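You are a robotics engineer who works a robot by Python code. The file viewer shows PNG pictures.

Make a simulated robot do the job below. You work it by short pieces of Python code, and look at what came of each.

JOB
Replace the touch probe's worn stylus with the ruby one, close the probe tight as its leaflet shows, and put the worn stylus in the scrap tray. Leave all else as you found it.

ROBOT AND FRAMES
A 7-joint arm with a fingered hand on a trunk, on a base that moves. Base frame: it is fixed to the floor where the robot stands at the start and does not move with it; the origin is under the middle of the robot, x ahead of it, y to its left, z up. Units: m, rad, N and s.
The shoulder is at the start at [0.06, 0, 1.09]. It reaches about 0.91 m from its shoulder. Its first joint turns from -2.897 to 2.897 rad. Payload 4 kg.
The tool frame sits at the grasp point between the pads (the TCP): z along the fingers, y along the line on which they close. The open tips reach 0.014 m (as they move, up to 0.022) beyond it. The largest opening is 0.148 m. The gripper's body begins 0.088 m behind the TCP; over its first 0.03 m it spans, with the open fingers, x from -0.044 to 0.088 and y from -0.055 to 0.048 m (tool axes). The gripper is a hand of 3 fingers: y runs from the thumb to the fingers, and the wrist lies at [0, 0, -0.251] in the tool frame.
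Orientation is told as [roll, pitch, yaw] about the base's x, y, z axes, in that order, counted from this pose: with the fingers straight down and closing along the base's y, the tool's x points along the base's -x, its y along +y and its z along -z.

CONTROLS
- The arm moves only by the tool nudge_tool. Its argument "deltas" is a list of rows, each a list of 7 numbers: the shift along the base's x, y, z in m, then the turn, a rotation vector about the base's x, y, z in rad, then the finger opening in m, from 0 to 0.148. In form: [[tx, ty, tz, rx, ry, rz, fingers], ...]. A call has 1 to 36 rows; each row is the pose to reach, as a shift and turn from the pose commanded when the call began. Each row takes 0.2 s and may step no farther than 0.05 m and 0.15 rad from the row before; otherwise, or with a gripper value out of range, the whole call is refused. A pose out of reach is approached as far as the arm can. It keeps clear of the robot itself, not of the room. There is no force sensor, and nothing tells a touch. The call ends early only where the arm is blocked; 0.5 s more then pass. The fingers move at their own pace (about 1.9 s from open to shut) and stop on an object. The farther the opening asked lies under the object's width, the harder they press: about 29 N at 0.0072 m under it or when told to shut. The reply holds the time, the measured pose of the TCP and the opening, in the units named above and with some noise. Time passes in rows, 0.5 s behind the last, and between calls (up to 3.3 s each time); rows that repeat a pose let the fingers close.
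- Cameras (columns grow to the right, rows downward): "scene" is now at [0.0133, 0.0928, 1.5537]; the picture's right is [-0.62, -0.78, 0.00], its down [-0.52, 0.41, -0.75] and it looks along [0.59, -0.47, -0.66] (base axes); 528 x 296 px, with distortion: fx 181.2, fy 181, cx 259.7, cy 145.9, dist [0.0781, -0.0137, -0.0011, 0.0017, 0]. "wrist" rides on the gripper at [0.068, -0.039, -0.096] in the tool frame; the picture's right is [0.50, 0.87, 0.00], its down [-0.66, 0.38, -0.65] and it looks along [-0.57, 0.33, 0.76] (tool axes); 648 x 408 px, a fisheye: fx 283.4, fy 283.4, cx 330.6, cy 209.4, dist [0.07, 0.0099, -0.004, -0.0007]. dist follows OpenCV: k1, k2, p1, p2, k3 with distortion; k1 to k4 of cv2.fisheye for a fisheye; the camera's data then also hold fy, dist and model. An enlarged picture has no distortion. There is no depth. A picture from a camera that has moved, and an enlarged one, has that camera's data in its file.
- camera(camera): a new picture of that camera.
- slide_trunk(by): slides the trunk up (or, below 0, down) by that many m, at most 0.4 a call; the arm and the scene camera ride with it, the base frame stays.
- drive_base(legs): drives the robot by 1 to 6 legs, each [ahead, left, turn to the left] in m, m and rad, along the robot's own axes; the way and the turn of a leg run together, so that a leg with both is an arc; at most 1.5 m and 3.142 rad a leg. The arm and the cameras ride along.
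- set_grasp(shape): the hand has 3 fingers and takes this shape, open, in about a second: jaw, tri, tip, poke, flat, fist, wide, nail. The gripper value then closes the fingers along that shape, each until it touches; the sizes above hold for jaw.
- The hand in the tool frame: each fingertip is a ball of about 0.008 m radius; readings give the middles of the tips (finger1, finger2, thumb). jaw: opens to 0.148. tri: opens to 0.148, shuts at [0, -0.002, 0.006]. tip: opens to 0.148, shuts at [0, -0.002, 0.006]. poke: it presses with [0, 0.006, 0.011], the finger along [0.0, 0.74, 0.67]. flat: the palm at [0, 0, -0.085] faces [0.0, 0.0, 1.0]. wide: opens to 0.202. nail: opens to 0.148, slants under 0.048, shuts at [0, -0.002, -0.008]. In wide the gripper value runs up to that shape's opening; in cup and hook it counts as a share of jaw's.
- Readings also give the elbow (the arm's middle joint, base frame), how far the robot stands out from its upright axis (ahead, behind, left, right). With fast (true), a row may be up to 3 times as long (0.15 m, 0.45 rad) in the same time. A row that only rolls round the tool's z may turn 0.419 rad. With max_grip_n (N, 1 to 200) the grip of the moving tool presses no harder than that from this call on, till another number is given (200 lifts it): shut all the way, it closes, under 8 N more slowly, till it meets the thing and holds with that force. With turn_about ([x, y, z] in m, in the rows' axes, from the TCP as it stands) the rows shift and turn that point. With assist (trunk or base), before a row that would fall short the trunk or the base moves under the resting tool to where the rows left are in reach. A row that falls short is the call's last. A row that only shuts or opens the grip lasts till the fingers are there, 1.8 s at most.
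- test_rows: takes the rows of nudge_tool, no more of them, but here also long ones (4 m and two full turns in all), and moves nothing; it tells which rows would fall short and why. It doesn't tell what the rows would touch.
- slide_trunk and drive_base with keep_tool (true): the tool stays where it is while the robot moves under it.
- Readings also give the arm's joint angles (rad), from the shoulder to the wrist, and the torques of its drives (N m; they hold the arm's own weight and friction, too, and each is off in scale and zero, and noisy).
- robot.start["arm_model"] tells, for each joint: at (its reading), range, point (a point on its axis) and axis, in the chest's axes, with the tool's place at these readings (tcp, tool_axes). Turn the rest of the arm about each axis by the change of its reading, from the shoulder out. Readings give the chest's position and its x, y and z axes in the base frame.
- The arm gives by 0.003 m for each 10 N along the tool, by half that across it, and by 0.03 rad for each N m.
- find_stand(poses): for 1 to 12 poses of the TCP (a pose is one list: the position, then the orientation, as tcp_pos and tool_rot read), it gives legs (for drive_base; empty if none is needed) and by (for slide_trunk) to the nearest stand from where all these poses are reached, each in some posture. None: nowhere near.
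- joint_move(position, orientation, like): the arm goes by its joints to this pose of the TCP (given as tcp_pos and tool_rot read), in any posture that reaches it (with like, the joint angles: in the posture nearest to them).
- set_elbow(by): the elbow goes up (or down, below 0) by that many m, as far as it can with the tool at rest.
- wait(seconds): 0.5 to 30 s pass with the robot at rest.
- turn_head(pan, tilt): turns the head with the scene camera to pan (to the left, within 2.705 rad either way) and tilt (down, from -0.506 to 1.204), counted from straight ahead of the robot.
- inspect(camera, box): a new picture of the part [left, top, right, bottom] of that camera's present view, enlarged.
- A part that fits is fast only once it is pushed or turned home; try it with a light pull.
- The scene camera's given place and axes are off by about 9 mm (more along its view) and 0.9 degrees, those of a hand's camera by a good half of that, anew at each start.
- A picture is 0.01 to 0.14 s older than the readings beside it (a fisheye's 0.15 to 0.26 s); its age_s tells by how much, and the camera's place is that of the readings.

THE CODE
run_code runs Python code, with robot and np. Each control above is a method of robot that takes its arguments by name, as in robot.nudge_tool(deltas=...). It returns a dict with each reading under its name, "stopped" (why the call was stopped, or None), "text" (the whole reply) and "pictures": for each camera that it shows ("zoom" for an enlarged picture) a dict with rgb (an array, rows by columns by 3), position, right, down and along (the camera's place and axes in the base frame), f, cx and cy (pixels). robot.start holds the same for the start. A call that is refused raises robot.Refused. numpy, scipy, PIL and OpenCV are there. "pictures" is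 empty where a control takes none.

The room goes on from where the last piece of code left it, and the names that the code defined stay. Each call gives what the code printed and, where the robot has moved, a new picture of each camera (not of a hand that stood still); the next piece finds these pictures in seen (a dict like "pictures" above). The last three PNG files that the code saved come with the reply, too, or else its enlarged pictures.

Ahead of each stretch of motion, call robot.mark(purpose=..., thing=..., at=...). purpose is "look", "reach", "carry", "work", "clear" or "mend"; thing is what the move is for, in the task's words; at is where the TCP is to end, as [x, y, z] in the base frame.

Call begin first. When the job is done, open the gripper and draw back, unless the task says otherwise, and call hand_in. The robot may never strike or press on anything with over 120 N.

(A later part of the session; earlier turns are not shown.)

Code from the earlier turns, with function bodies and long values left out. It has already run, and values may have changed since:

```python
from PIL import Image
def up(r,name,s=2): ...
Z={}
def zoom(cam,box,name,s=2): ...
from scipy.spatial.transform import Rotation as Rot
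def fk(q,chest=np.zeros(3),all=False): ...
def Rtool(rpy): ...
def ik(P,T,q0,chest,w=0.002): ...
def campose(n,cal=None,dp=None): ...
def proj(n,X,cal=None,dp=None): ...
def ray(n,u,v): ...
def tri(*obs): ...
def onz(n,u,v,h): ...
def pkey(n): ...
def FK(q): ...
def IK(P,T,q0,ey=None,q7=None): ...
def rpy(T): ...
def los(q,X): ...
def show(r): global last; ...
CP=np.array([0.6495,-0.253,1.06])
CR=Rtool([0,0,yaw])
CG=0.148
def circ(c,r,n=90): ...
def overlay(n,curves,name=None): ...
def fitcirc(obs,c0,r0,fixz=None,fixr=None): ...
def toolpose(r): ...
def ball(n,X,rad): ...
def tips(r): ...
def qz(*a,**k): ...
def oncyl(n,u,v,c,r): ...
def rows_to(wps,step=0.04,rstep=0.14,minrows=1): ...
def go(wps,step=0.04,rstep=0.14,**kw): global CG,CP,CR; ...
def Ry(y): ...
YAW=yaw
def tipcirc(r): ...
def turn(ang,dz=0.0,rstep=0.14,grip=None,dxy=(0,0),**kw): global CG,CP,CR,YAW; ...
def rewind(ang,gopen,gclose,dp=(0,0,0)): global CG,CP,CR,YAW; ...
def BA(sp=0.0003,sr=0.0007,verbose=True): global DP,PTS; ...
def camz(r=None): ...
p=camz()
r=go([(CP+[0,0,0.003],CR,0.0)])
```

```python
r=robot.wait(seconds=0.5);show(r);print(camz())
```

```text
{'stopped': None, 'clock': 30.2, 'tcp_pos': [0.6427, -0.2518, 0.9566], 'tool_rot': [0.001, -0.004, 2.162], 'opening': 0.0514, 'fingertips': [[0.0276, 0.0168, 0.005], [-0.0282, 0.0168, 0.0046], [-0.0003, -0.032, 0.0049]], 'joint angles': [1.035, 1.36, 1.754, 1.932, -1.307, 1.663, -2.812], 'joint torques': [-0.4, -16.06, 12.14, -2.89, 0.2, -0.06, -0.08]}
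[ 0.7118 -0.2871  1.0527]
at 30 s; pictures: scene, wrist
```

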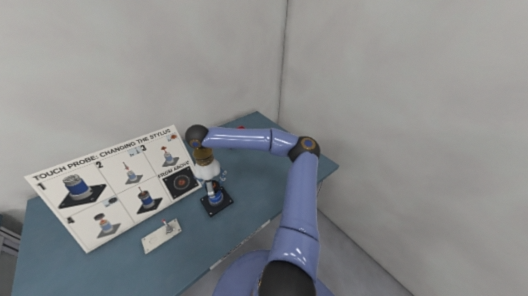

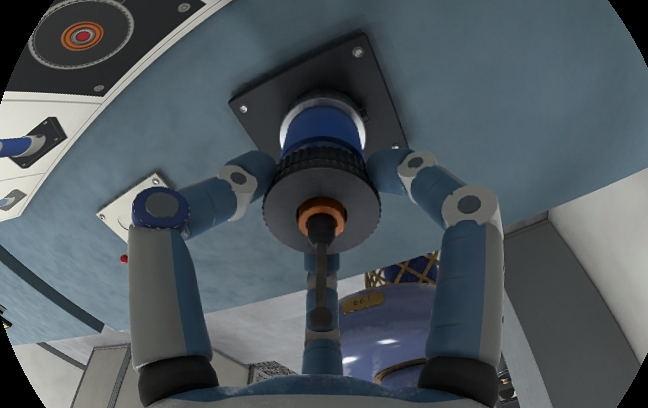

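```python
def rewind(ang,gopen,gclose,dp=(0,0,0)):
    global CP,CR,CG,YAW
    n=int(np.ceil(abs(ang)/0.41));dp=[float(x) for x in dp]
    rows=([dp+[0,0,0,CG]] if any(dp) else [])+[dp+[0,0,0,gopen]]
    rows+=[dp+[0,0,ang*i/n,gopen] for i in range(1,n+1)]+[dp+[0,0,ang,gclose]]
    r=robot.nudge_tool(deltas=rows)
    CP=CP+dp;CR=Rot.from_rotvec([0,0,ang]).as_matrix()@CR;CG=gclose;YAW+=ang;show(r)
    print('err mm',((np.array(r['tcp_pos'])-CP)*1000).round(1),'YAW',YAW,[l for l in r['text'].split('\n') if 'allow' in l or 'elbow' in l])
    return r
r=rewind(-6.1,0.068,0.0,dp=(-0.0003,0,-0.004));z0=camz()[2];print(z0)
TOT=12.2
r=turn(1.5,dz=0.0042,rstep=0.25,fast=True);TOT+=1.5;z=camz()[2];print(z-z0)
for a in (1.5,1.5,1.6):
    if z-z0>0.0032:break
    r=turn(a,rstep=0.3);TOT+=a;z=camz()[2];print(z-z0)
print(TOT)
qz('wrist',[200,70,440,310],'w19')
```

```text
{'stopped': None, 'clock': 36.1, 'tcp_pos': [0.6405, -0.2522, 0.9566], 'tool_rot': [-0.004, 0.004, 2.352], 'opening': 0.0512, 'fingertips': [[0.0281, 0.0166, 0.0042], [-0.0282, 0.0168, 0.0046], [-0.0003, -0.032, 0.0049]], 'joint angles': [0.784, 0.504, 0.897, 1.936, -0.492, 0.93, 2.71], 'joint torques': [0.26, -11.03, 3.21, -5.79, -0.11, -0.08, -0.01]}
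err mm [-0.9 -0.2  0.3] YAW 2.3469093008733193 ['elbow: [0.3709, -0.3313, 1.376]', "joints allow a turn about the tool's z of: [0.524, -6.283]"]
1.053
{'stopped': None, 'clock': 37.8, 'tcp_pos': [0.6414, -0.2527, 0.9572], 'tool_rot': [0.001, 0.001, -2.429], 'opening': 0.051, 'fingertips': [[0.0278, 0.0147, 0.0055], [-0.0278, 0.016, 0.0049], [-0.0003, -0.032, 0.0049]], 'joint angles': [0.988, 0.716, 1.243, 1.932, -0.778, 1.086, 1.44], 'joint torques': [1.5, -13.89, 6.48, -7.67, -0.46, 0.7, -0.06]}
rows 6 err mm [-0.  -0.7 -3.3] rot [-0.    -0.001  0.007] YAW 3.8469093008733193
0.0021999999999999797
{'stopped': None, 'clock': 39.1, 'tcp_pos': [0.6414, -0.2524, 0.9574], 'tool_rot': [0.001, 0.004, -0.934], 'opening': 0.0509, 'fingertips': [[0.0278, 0.0147, 0.0055], [-0.0278, 0.016, 0.0049], [-0.0003, -0.032, 0.0049]], 'joint angles': [1.058, 0.979, 1.487, 1.93, -1.026, 1.304, 0.127], 'joint torques': [0.23, -14.26, 9.25, -6.6, -0.9, -0.24, -0.07]}
rows 5 err mm [-0.  -0.4 -3.1] rot [0.004 0.002 0.002] YAW 5.346909300873319
0.0017000000000000348
{'stopped': None, 'clock': 40.5, 'tcp_pos': [0.6409, -0.2528, 0.9577], 'tool_rot': [0.006, -0.001, 0.563], 'opening': 0.051, 'fingertips': [[0.0271, 0.0162, 0.0048], [-0.0279, 0.0162, 0.0046], [-0.0003, -0.032, 0.0049]], 'joint angles': [1.059, 1.192, 1.644, 1.927, -1.185, 1.504, -1.274], 'joint torques': [-0.12, -14.7, 10.17, -4.98, -0.8, -0.35, -0.1]}
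rows 5 err mm [-0.5 -0.8 -2.8] rot [ 0.006  0.002 -0.001] YAW 6.846909300873319
0.001000000000000112
{'stopped': None, 'clock': 42.2, 'tcp_pos': [0.6416, -0.2518, 0.9584], 'tool_rot': [0.004, -0.004, 2.162], 'opening': 0.051, 'fingertips': [[0.0271, 0.0162, 0.0048], [-0.0279, 0.0162, 0.0046], [-0.0003, -0.032, 0.0049]], 'joint angles': [1.033, 1.36, 1.759, 1.925, -1.304, 1.674, -2.817], 'joint torques': [0.8, -16.04, 11.09, -3.14, -0.7, -0.57, -0.07]}
rows 6 err mm [ 0.2  0.2 -2.1] rot [ 0.001  0.006 -0.002] YAW 8.446909300873319
0.0017000000000000348
18.3
at 42 s; pictures: scene, wrist, w19.png
```

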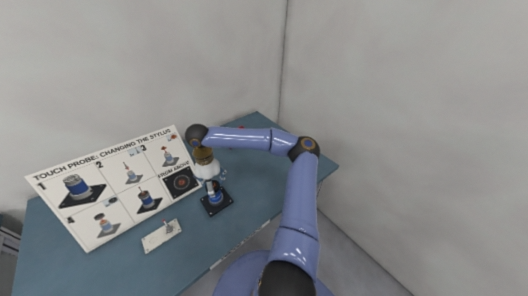

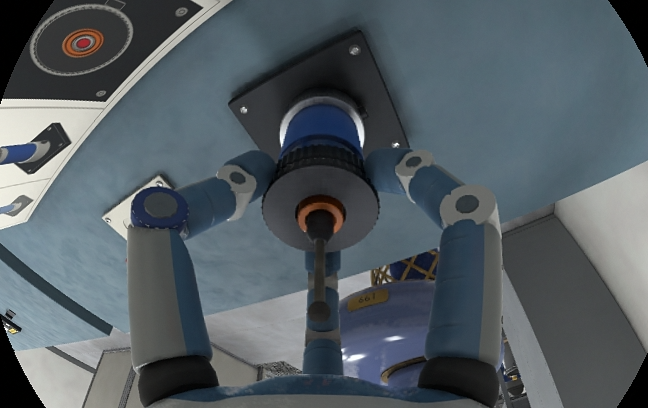

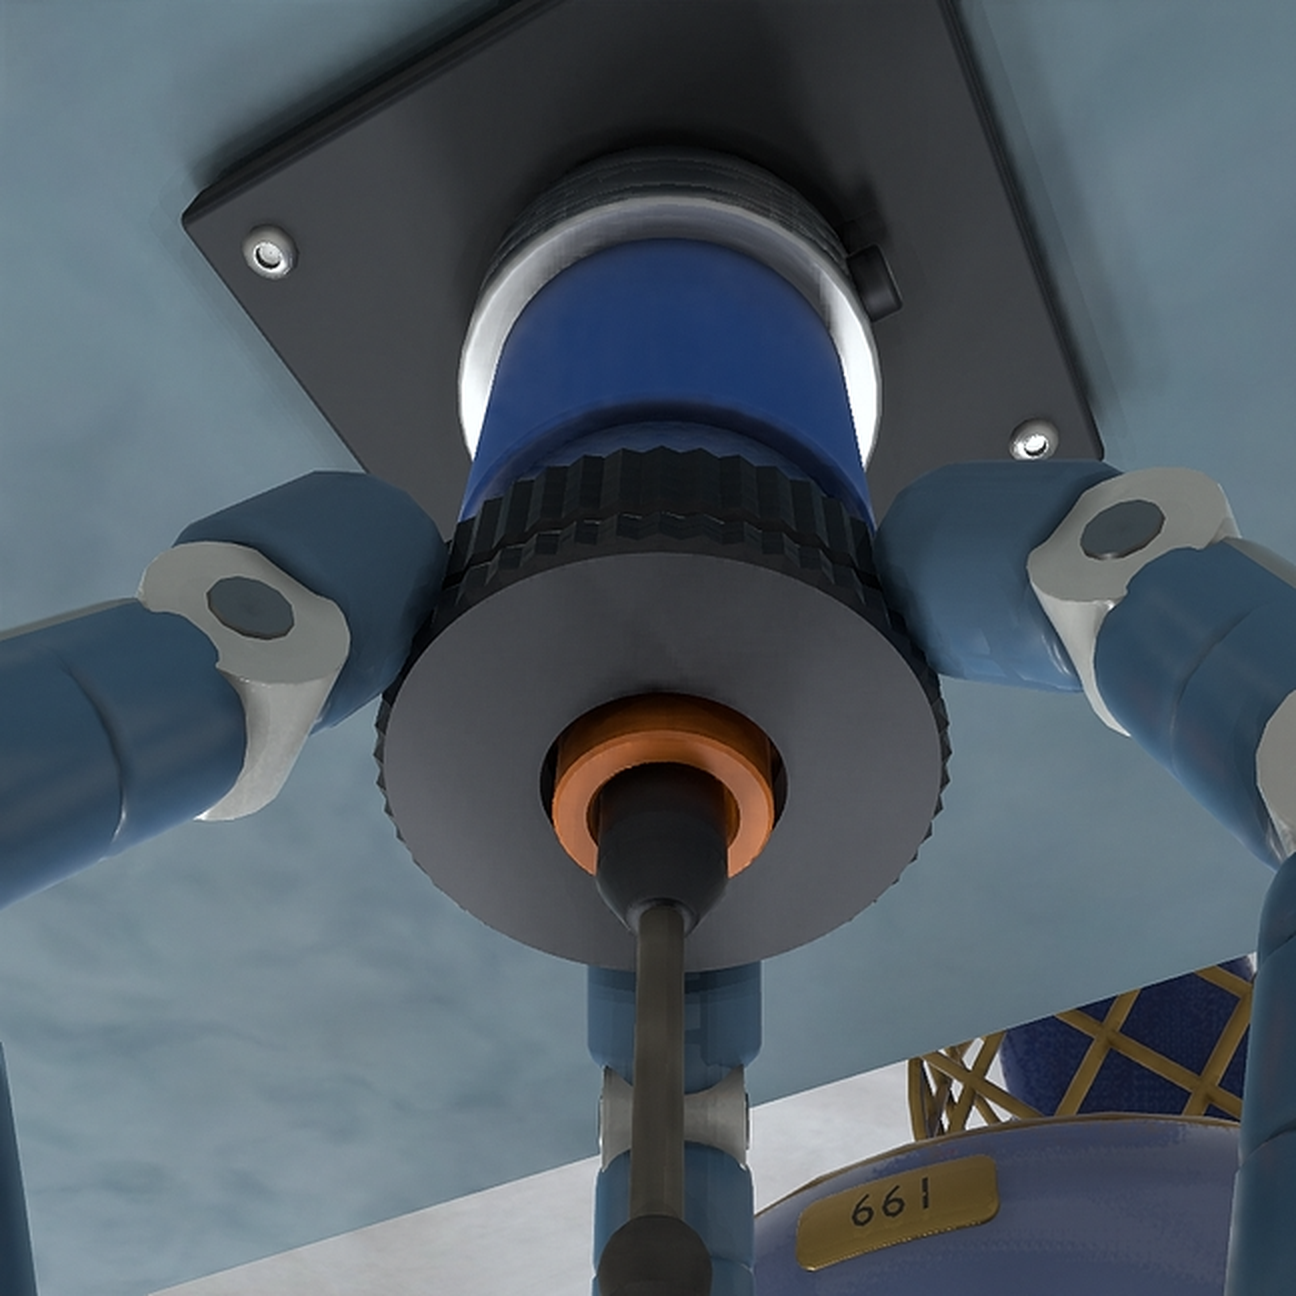

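```python
def stroke(zg):
    global TOT
    r=rewind(-6.1,0.068,0.0,dp=(0,0,zg-CP[2]))
    r=turn(2.0,dz=0.004,rstep=0.29,fast=True);TOT+=2.0
    for a in (2.0,2.1):
        if r['tcp_pos'][2]-CP[2]>-0.0009:break
        r=turn(a,rstep=0.3);TOT+=a
    print(TOT);return r
r=stroke(0.9565)
qz('wrist',[200,70,440,310],'w20')
```

```text
{'stopped': None, 'clock': 48.1, 'tcp_pos': [0.6414, -0.2519, 0.9559], 'tool_rot': [-0.001, -0.004, 2.348], 'opening': 0.0496, 'fingertips': [[0.0271, 0.0162, 0.0048], [-0.0279, 0.0162, 0.0046], [0.0, -0.0314, 0.0057]], 'joint angles': [0.81, 0.527, 0.937, 1.929, -0.518, 0.949, 2.733], 'joint torques': [-0.11, -11.04, 2.84, -5.66, -0.28, 0.26, -0.01]}
err mm [-0.   0.1 -0.6] YAW 2.3469093008733193 ['elbow: [0.3743, -0.3378, 1.371]', "joints allow a turn about the tool's z of: [0.524, -6.283]"]
{'stopped': None, 'clock': 49.9, 'tcp_pos': [0.6419, -0.2512, 0.9578], 'tool_rot': [-0.004, -0.004, -1.934], 'opening': 0.049, 'fingertips': [[0.0271, 0.0162, 0.0048], [-0.0279, 0.0162, 0.0046], [0.0, -0.0314, 0.0057]], 'joint angles': [1.023, 0.822, 1.347, 1.929, -0.887, 1.175, 1.026], 'joint torques': [1.82, -13.99, 7.1, -7.71, -0.89, 0.55, -0.09]}
rows 7 err mm [ 0.5  0.8 -2.7] rot [-0.002  0.005  0.002] YAW 4.346909300873319
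{'stopped': None, 'clock': 51.8, 'tcp_pos': [0.6406, -0.2519, 0.9572], 'tool_rot': [0.002, 0.004, 0.065], 'opening': 0.0487, 'fingertips': [[0.0271, 0.0162, 0.0048], [-0.0279, 0.0162, 0.0046], [0.0, -0.0314, 0.0057]], 'joint angles': [1.061, 1.143, 1.607, 1.929, -1.154, 1.459, -0.792], 'joint torques': [0.68, -14.65, 10.0, -5.37, -0.49, -0.09, -0.04]}
rows 7 err mm [-0.8  0.1 -3.3] rot [0.002 0.004 0.001] YAW 6.346909300873319
{'stopped': None, 'clock': 53.6, 'tcp_pos': [0.6431, -0.2525, 0.958], 'tool_rot': [-0.002, -0.001, 2.165], 'opening': 0.0487, 'fingertips': [[0.0271, 0.0162, 0.0048], [-0.0279, 0.0162, 0.0046], [0.0, -0.0314, 0.0057]], 'joint angles': [1.03, 1.382, 1.777, 1.929, -1.319, 1.693, -2.808], 'joint torques': [-1.27, -15.63, 10.48, -2.37, 0.52, -0.32, -0.02]}
rows 7 err mm [ 1.7 -0.5 -2.5] rot [ 0.002 -0.001  0.001] YAW 8.446909300873319
24.400000000000002
at 54 s; pictures: scene, wrist, w20.png
```

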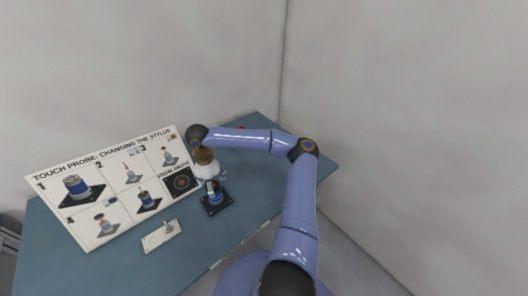

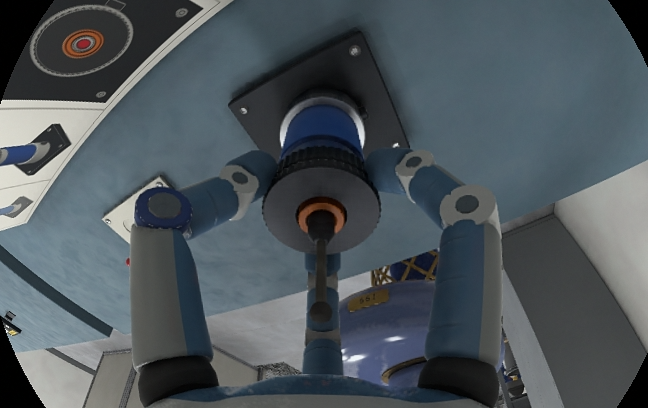

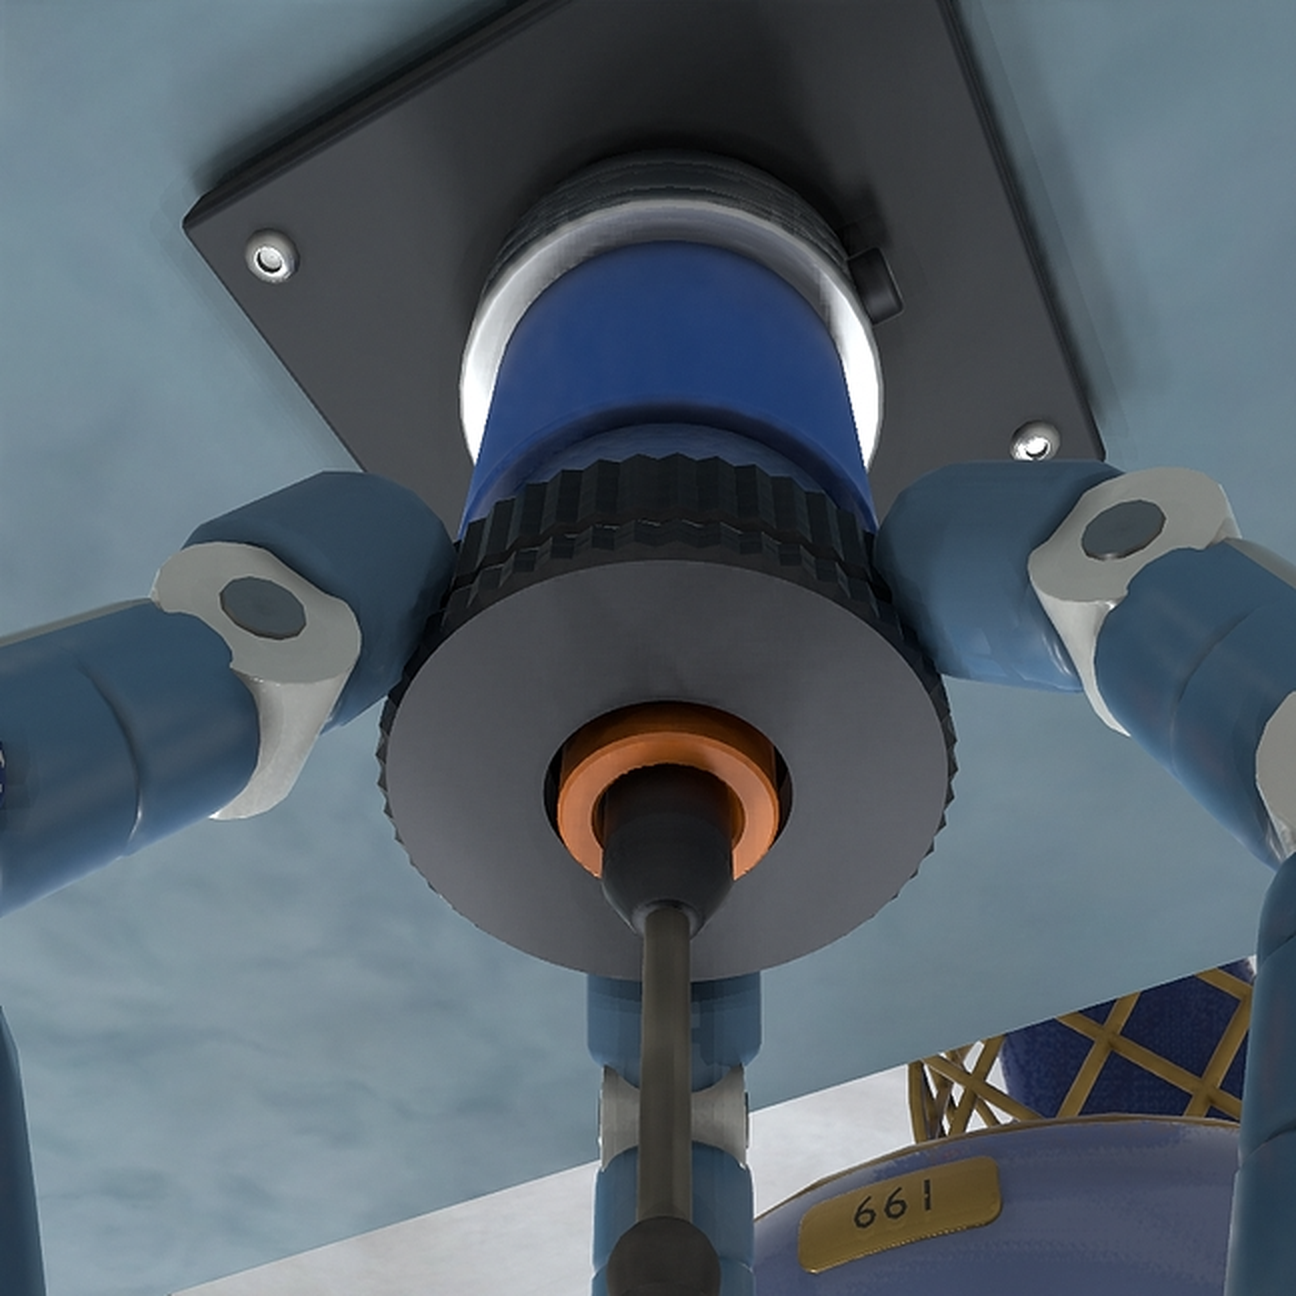

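```python
r=stroke(0.9575)
qz('wrist',[200,70,440,310],'w21')
```

```text
{'stopped': None, 'clock': 59.5, 'tcp_pos': [0.6425, -0.2524, 0.9574], 'tool_rot': [0.001, 0.003, 2.346], 'opening': 0.0513, 'fingertips': [[0.028, 0.0156, 0.0054], [-0.0281, 0.0168, 0.0061], [0.0, -0.032, 0.0044]], 'joint angles': [0.829, 0.539, 0.967, 1.929, -0.545, 0.96, 2.759], 'joint torques': [0.46, -10.87, 2.92, -5.59, -0.26, 0.23, -0.03]}
err mm [ 1.1 -0.4 -0.1] YAW 2.3469093008733193 ['elbow: [0.3755, -0.3427, 1.3677]', "joints allow a turn about the tool's z of: [0.524, -6.283]"]
{'stopped': None, 'clock': 61.3, 'tcp_pos': [0.6414, -0.2529, 0.9614], 'tool_rot': [0.004, 0.002, -1.933], 'opening': 0.0513, 'fingertips': [[0.028, 0.0156, 0.0054], [-0.0281, 0.0168, 0.0061], [0.0, -0.032, 0.0044]], 'joint angles': [1.04, 0.84, 1.382, 1.929, -0.906, 1.194, 1.042], 'joint torques': [0.03, -11.52, 5.47, -5.0, -0.19, 0.17, -0.02]}
rows 7 err mm [-0.  -0.9 -0.1] rot [ 0.    -0.004  0.003] YAW 4.346909300873319
26.400000000000002
at 61 s; pictures: scene, wrist, w21.png
```

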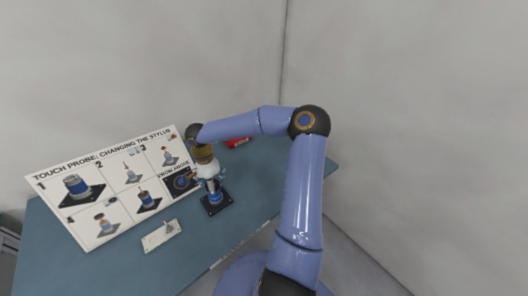

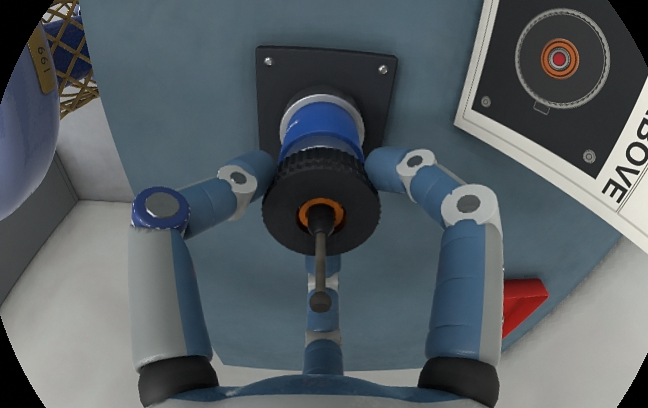

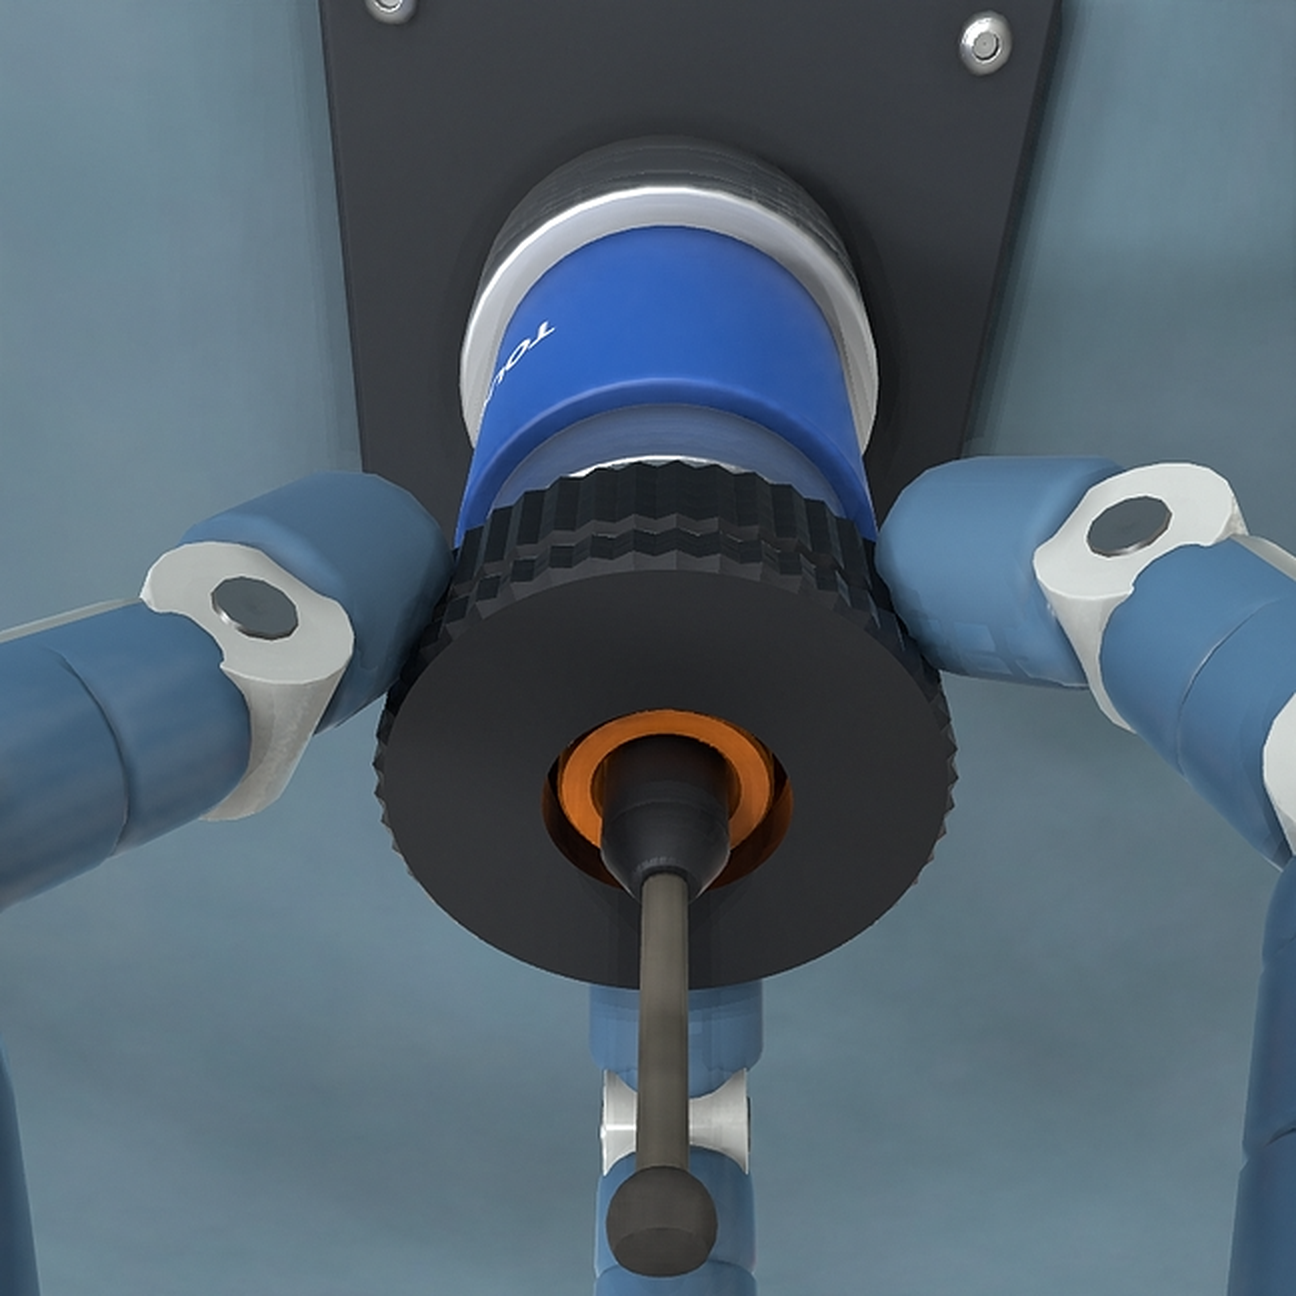

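```python
print('plate bottom corner',tri(('w3',436,91),('w0',501,135),('s5',753,361)),tri(('w0',1034,347),('w3',903,319),('s5',484,534)))
print('leaflet corner',tri(('w3',213,727),('s5',404,159)))
cc,e=fitcirc([('w21',384,775),('w21',948,775),('w21',667,568),('w21',667,989),('w21',480,621),('w21',850,620)],[.641,-.252,.965],.0265);print(cc,e,Z['w21']['position'])
# plate outline on the bench, seen close by
for n,u,v in (('w10',912,168),('w10',228,459),('w13b',390,243),('w12b',1071,113),('w12b',213,556)):
    print(n,[ (h,onz(n,u,v,h)[:2].tolist()) for h in (0.846,0.85)])
print(onz('w10',930,178,0.858),onz('w10',208,487,0.858),onz('w13b',360,268,0.858))
```

```text
plate bottom corner (array([ 0.5917, -0.3049,  0.8475]), [0.0002, 0.0005, 0.0004]) (array([ 0.592 , -0.1976,  0.8493]), [0.0004, 0.0002, 0.0002])
leaflet corner (array([ 0.7519, -0.246 ,  0.849 ]), [0.0002, 0.0002])
[ 0.6303 -0.1662  1.0624  0.    ] 0.0 [ 0.6288 -0.1747  1.058 ]
w10 [(0.846, [0.6901, -0.3062]), (0.85, [0.6907, -0.3058])]
w10 [(0.846, [0.692, -0.1992]), (0.85, [0.6925, -0.2009])]
w13b [(0.846, [0.5915, -0.3056]), (0.85, [0.5908, -0.3049])]
w12b [(0.846, [0.6867, -0.1941]), (0.85, [0.6864, -0.1936])]
w12b [(0.846, [0.5894, -0.2011]), (0.85, [0.591, -0.2005])]
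[ 0.69   -0.3069  0.858 ] [ 0.6914 -0.1993  0.858 ] [ 0.5919 -0.306   0.858 ]
at 61 s; pictures: none, as the robot has not moved
```

```python
DPs=DP
cc,e=fitcirc([('w21',384,775),('w21',948,775),('w21',667,568),('w21',667,989),('w21',480,621),('w21',850,620)],[.641,-.252,.965],.0265,fixr=0.0265);print(cc,e,last['tcp_pos'])
CAPXY=np.array([0.56,-0.41])
robot.mark(purpose='carry',thing='touch probe cap',at=[0.56,-0.41,0.861])
a=CP[:2].copy();y0=YAW
wp=[([*a,0.972],CR,0),([*a,0.995],CR,0),([*a,1.02],CR,0),([*a,1.04],CR,0),
    ([*(a+(CAPXY-a)*0.15),1.05],Ry(y0+0.08),0),([*(a+(CAPXY-a)*0.6),1.03],Ry(y0+0.25),0),([*(a+(CAPXY-a)*0.92),0.96],Ry(y0+0.4),0),([*CAPXY,0.90],Ry(y0+0.5),0),([*CAPXY,0.875],Ry(y0+0.5),0),([*CAPXY,0.866],Ry(y0+0.5),0),([*CAPXY,0.863],Ry(y0+0.5),0),([*CAPXY,0.861],Ry(y0+0.5),0,2)]
r=go(wp);YAW=y0+0.5
qz('wrist',[200,70,440,310],'w22');print(Z['w22']['position'])
```

```text
[ 0.6421 -0.2522  0.9669  0.0265] 3e-05 [0.6414, -0.2529, 0.9614]
{'stopped': None, 'clock': 65.1, 'tcp_pos': [0.5593, -0.4095, 0.8632], 'tool_rot': [0.004, 0.002, -1.438], 'opening': 0.0513, 'fingertips': [[0.0281, 0.015, 0.0055], [-0.028, 0.0159, 0.0048], [0.0, -0.032, 0.0044]], 'joint angles': [1.497, 1.101, 1.347, 2.121, -1.257, 1.15, 0.36], 'joint torques': [-0.87, -11.12, 4.4, -1.75, 0.02, -0.19, 0.03]}
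rows 18 err mm [-0.7  0.5  2.2] rot [ 0.003 -0.004 -0.002]
[ 0.5106 -0.348   0.9591]
at 65 s; pictures: scene, wrist, w22.png
```

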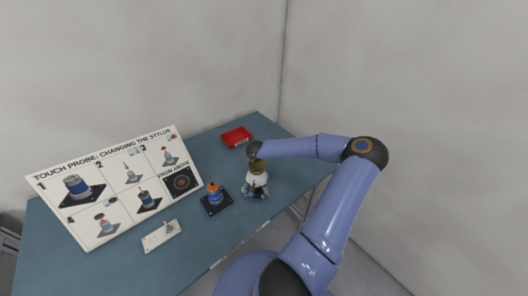

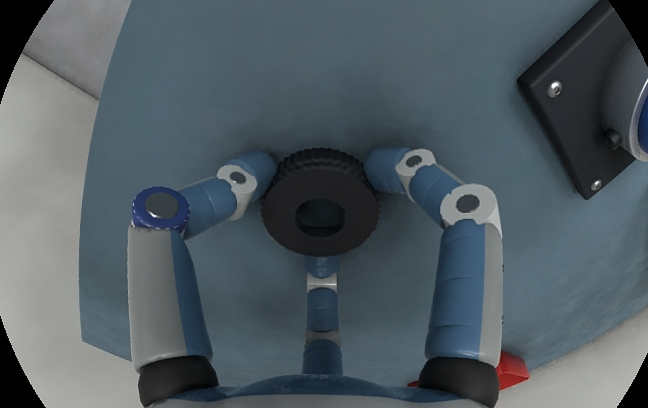

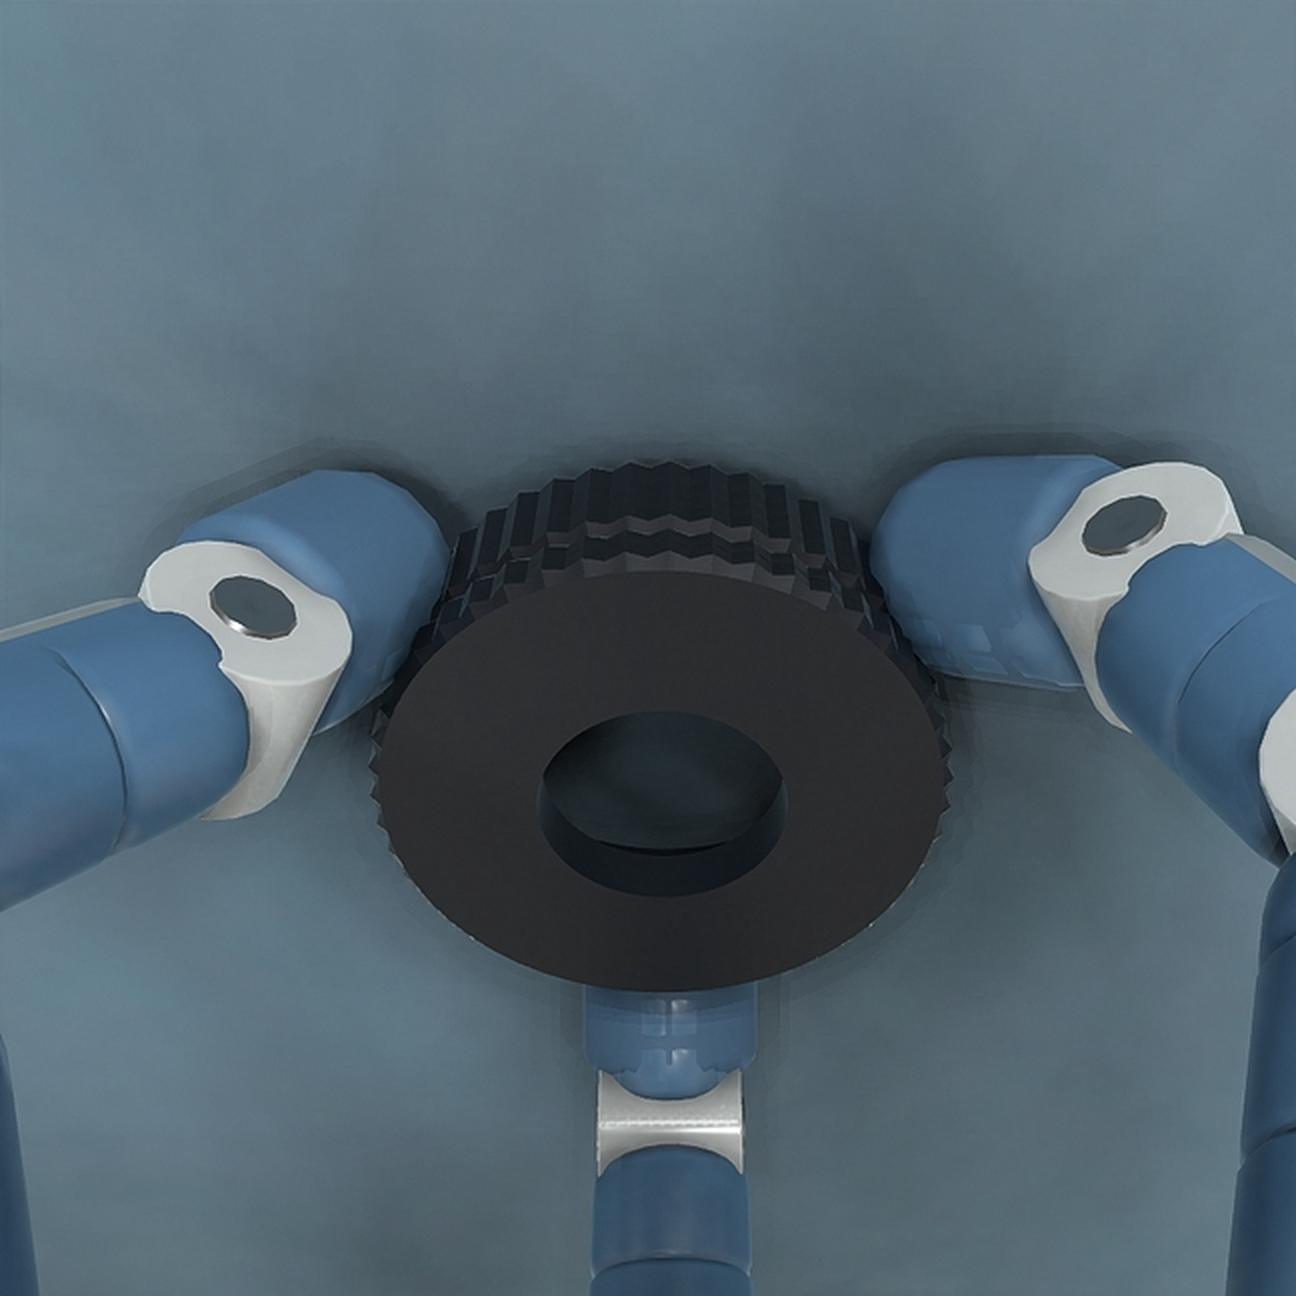

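```python
qz('scene',[170,166,258,216],'s13',2)
im=Image.open('s13.png').crop((330,60,730,460)).resize((1200,1200),Image.LANCZOS);im.save('s13c.png')
qz('wrist',[500,20,648,220],'w23')
```

```text
at 65 s; pictures: s13.png, s13c.png, w23.png
```

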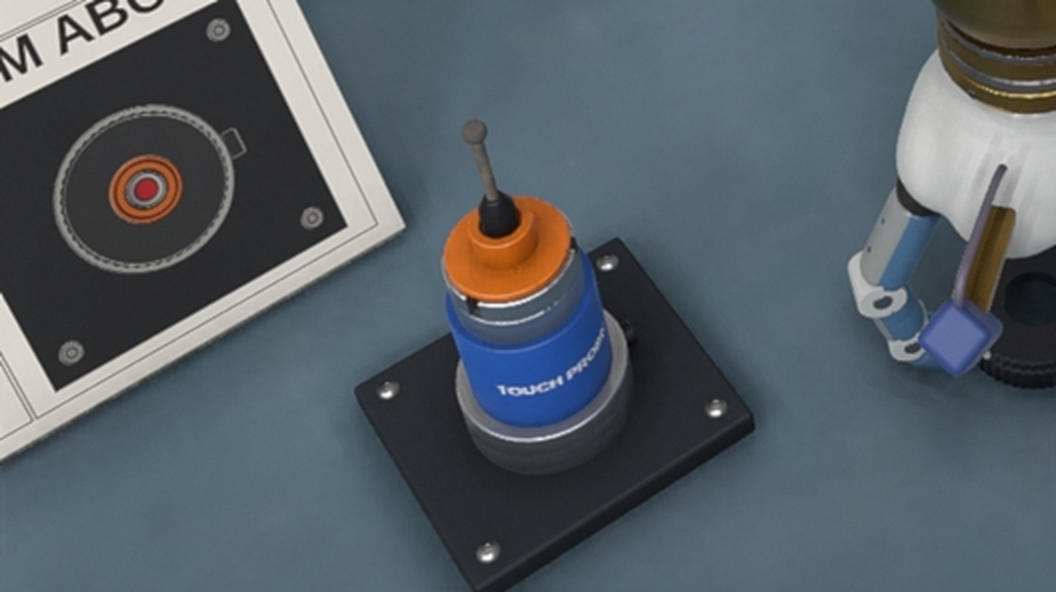

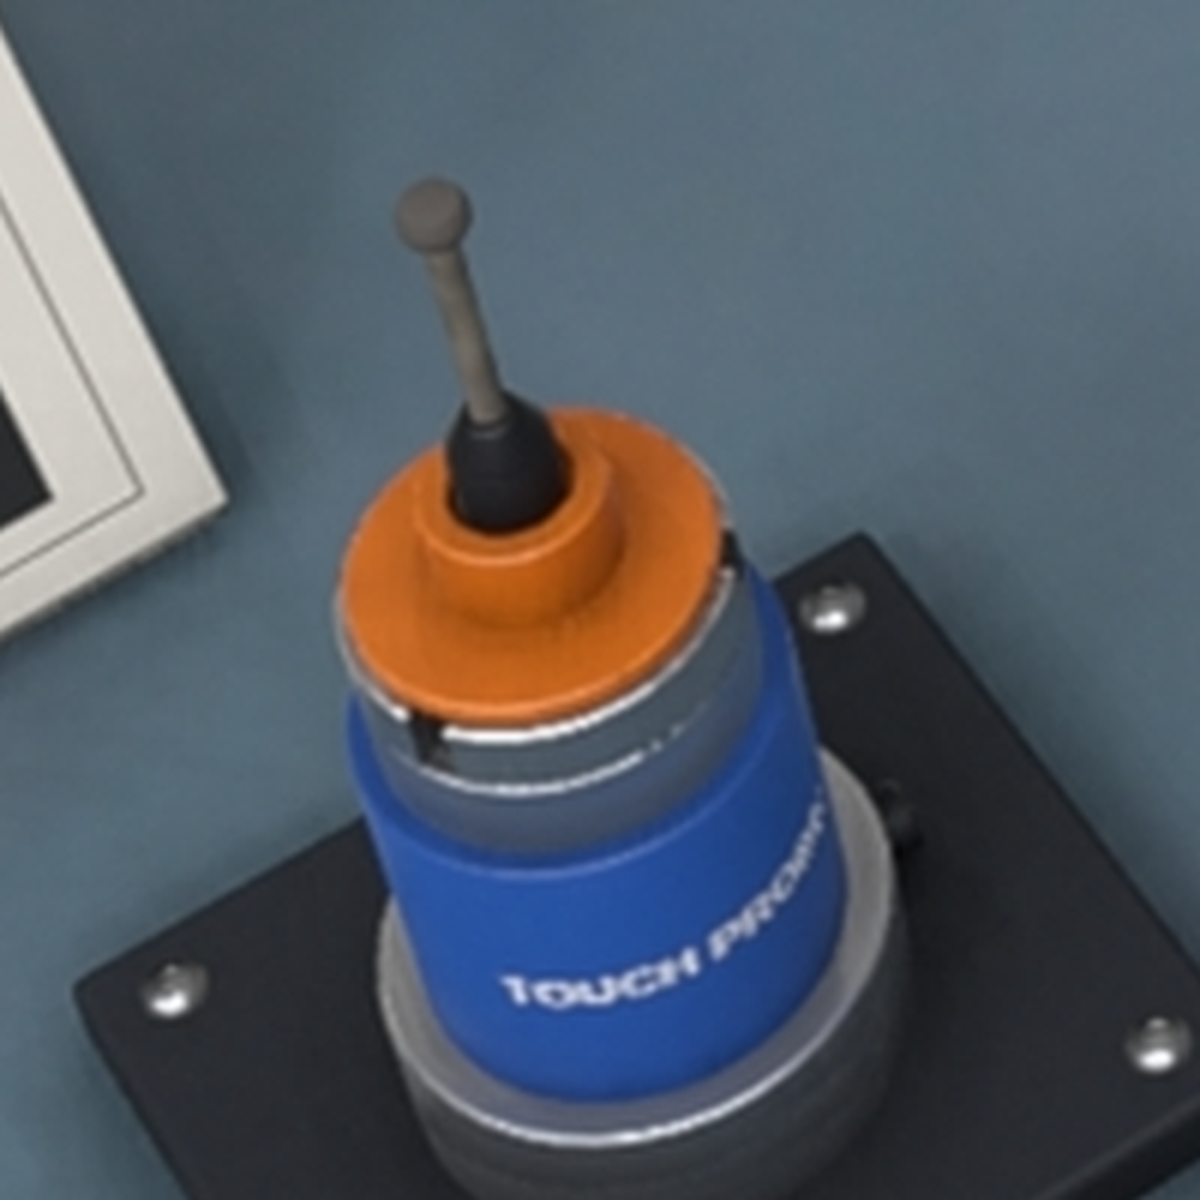

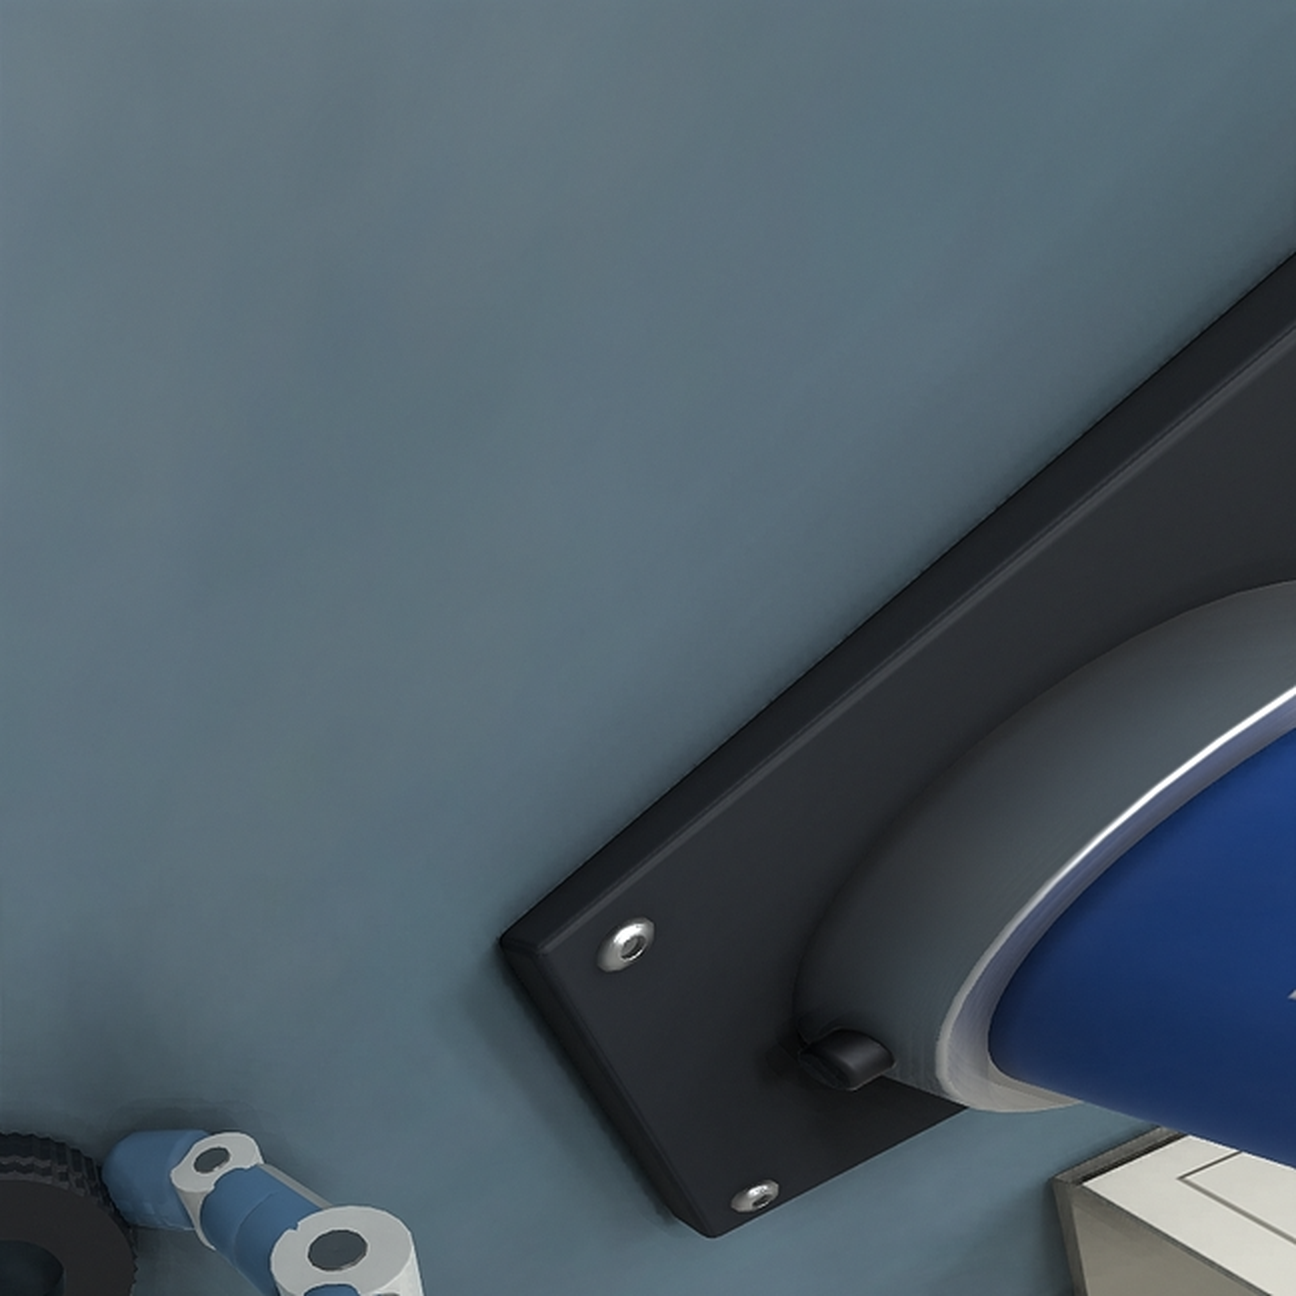

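```python
robot.mark(purpose='clear',thing='touch probe cap',at=[0.56,-0.41,0.90])
r=go([([*CAPXY,0.8635],CR,0),([*CAPXY,0.8635],CR,0.068),([*CAPXY,0.875],CR,0.068),([*CAPXY,0.90],CR,0.068)])
qz('wrist',[220,20,420,220],'w24')
AX=np.array([0.6413,-0.2519])
robot.mark(purpose='reach',thing='orange sleeve',at=[*AX,0.9675])
a=CAPXY;y0=YAW
r=go([([*(a+(AX-a)*0.08),0.965],Ry(y0),0.06),([*(a+(AX-a)*0.4),1.03],Ry(y0),0.045),([*(a+(AX-a)*0.85),1.048],Ry(y0),0.04),([*AX,1.035],Ry(y0),0.04),([*AX,1.005],Ry(y0),0.04),([*AX,0.992],Ry(y0),0.04),([*AX,0.99],Ry(y0),0.04,2)])
qz('wrist',[215,25,445,255],'w25');qz('scene',[205,180,293,230],'s14')
```

```text
{'stopped': None, 'clock': 67.2, 'tcp_pos': [0.5596, -0.4126, 0.8995], 'tool_rot': [0.0, 0.001, -1.438], 'opening': 0.0691, 'fingertips': [[0.0375, 0.0214, 0.0054], [-0.0364, 0.0218, 0.0055], [-0.0005, -0.0423, 0.0064]], 'joint angles': [1.532, 1.054, 1.431, 2.1, -1.169, 1.206, 0.316], 'joint torques': [-0.14, -11.74, 6.78, -3.43, 0.06, 0.06, -0.08]}
rows 4 err mm [-0.4 -2.6 -0.5] rot [ 0.001  0.    -0.002]
{'stopped': None, 'clock': 70.1, 'tcp_pos': [0.642, -0.2515, 0.9908], 'tool_rot': [0.0, 0.001, -1.438], 'opening': 0.04, 'fingertips': [[0.0242, 0.0135, 0.0056], [-0.024, 0.0141, 0.0061], [0.0005, -0.0277, 0.0059]], 'joint angles': [1.075, 0.89, 1.504, 1.89, -0.927, 1.319, 0.567], 'joint torques': [0.2, -10.99, 6.14, -4.33, -0.07, -0.08, -0.01]}
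rows 13 err mm [0.7 0.4 0.8] rot [ 0.001  0.    -0.002]
at 70 s; pictures: scene, wrist, w24.png, w25.png, s14.png
```

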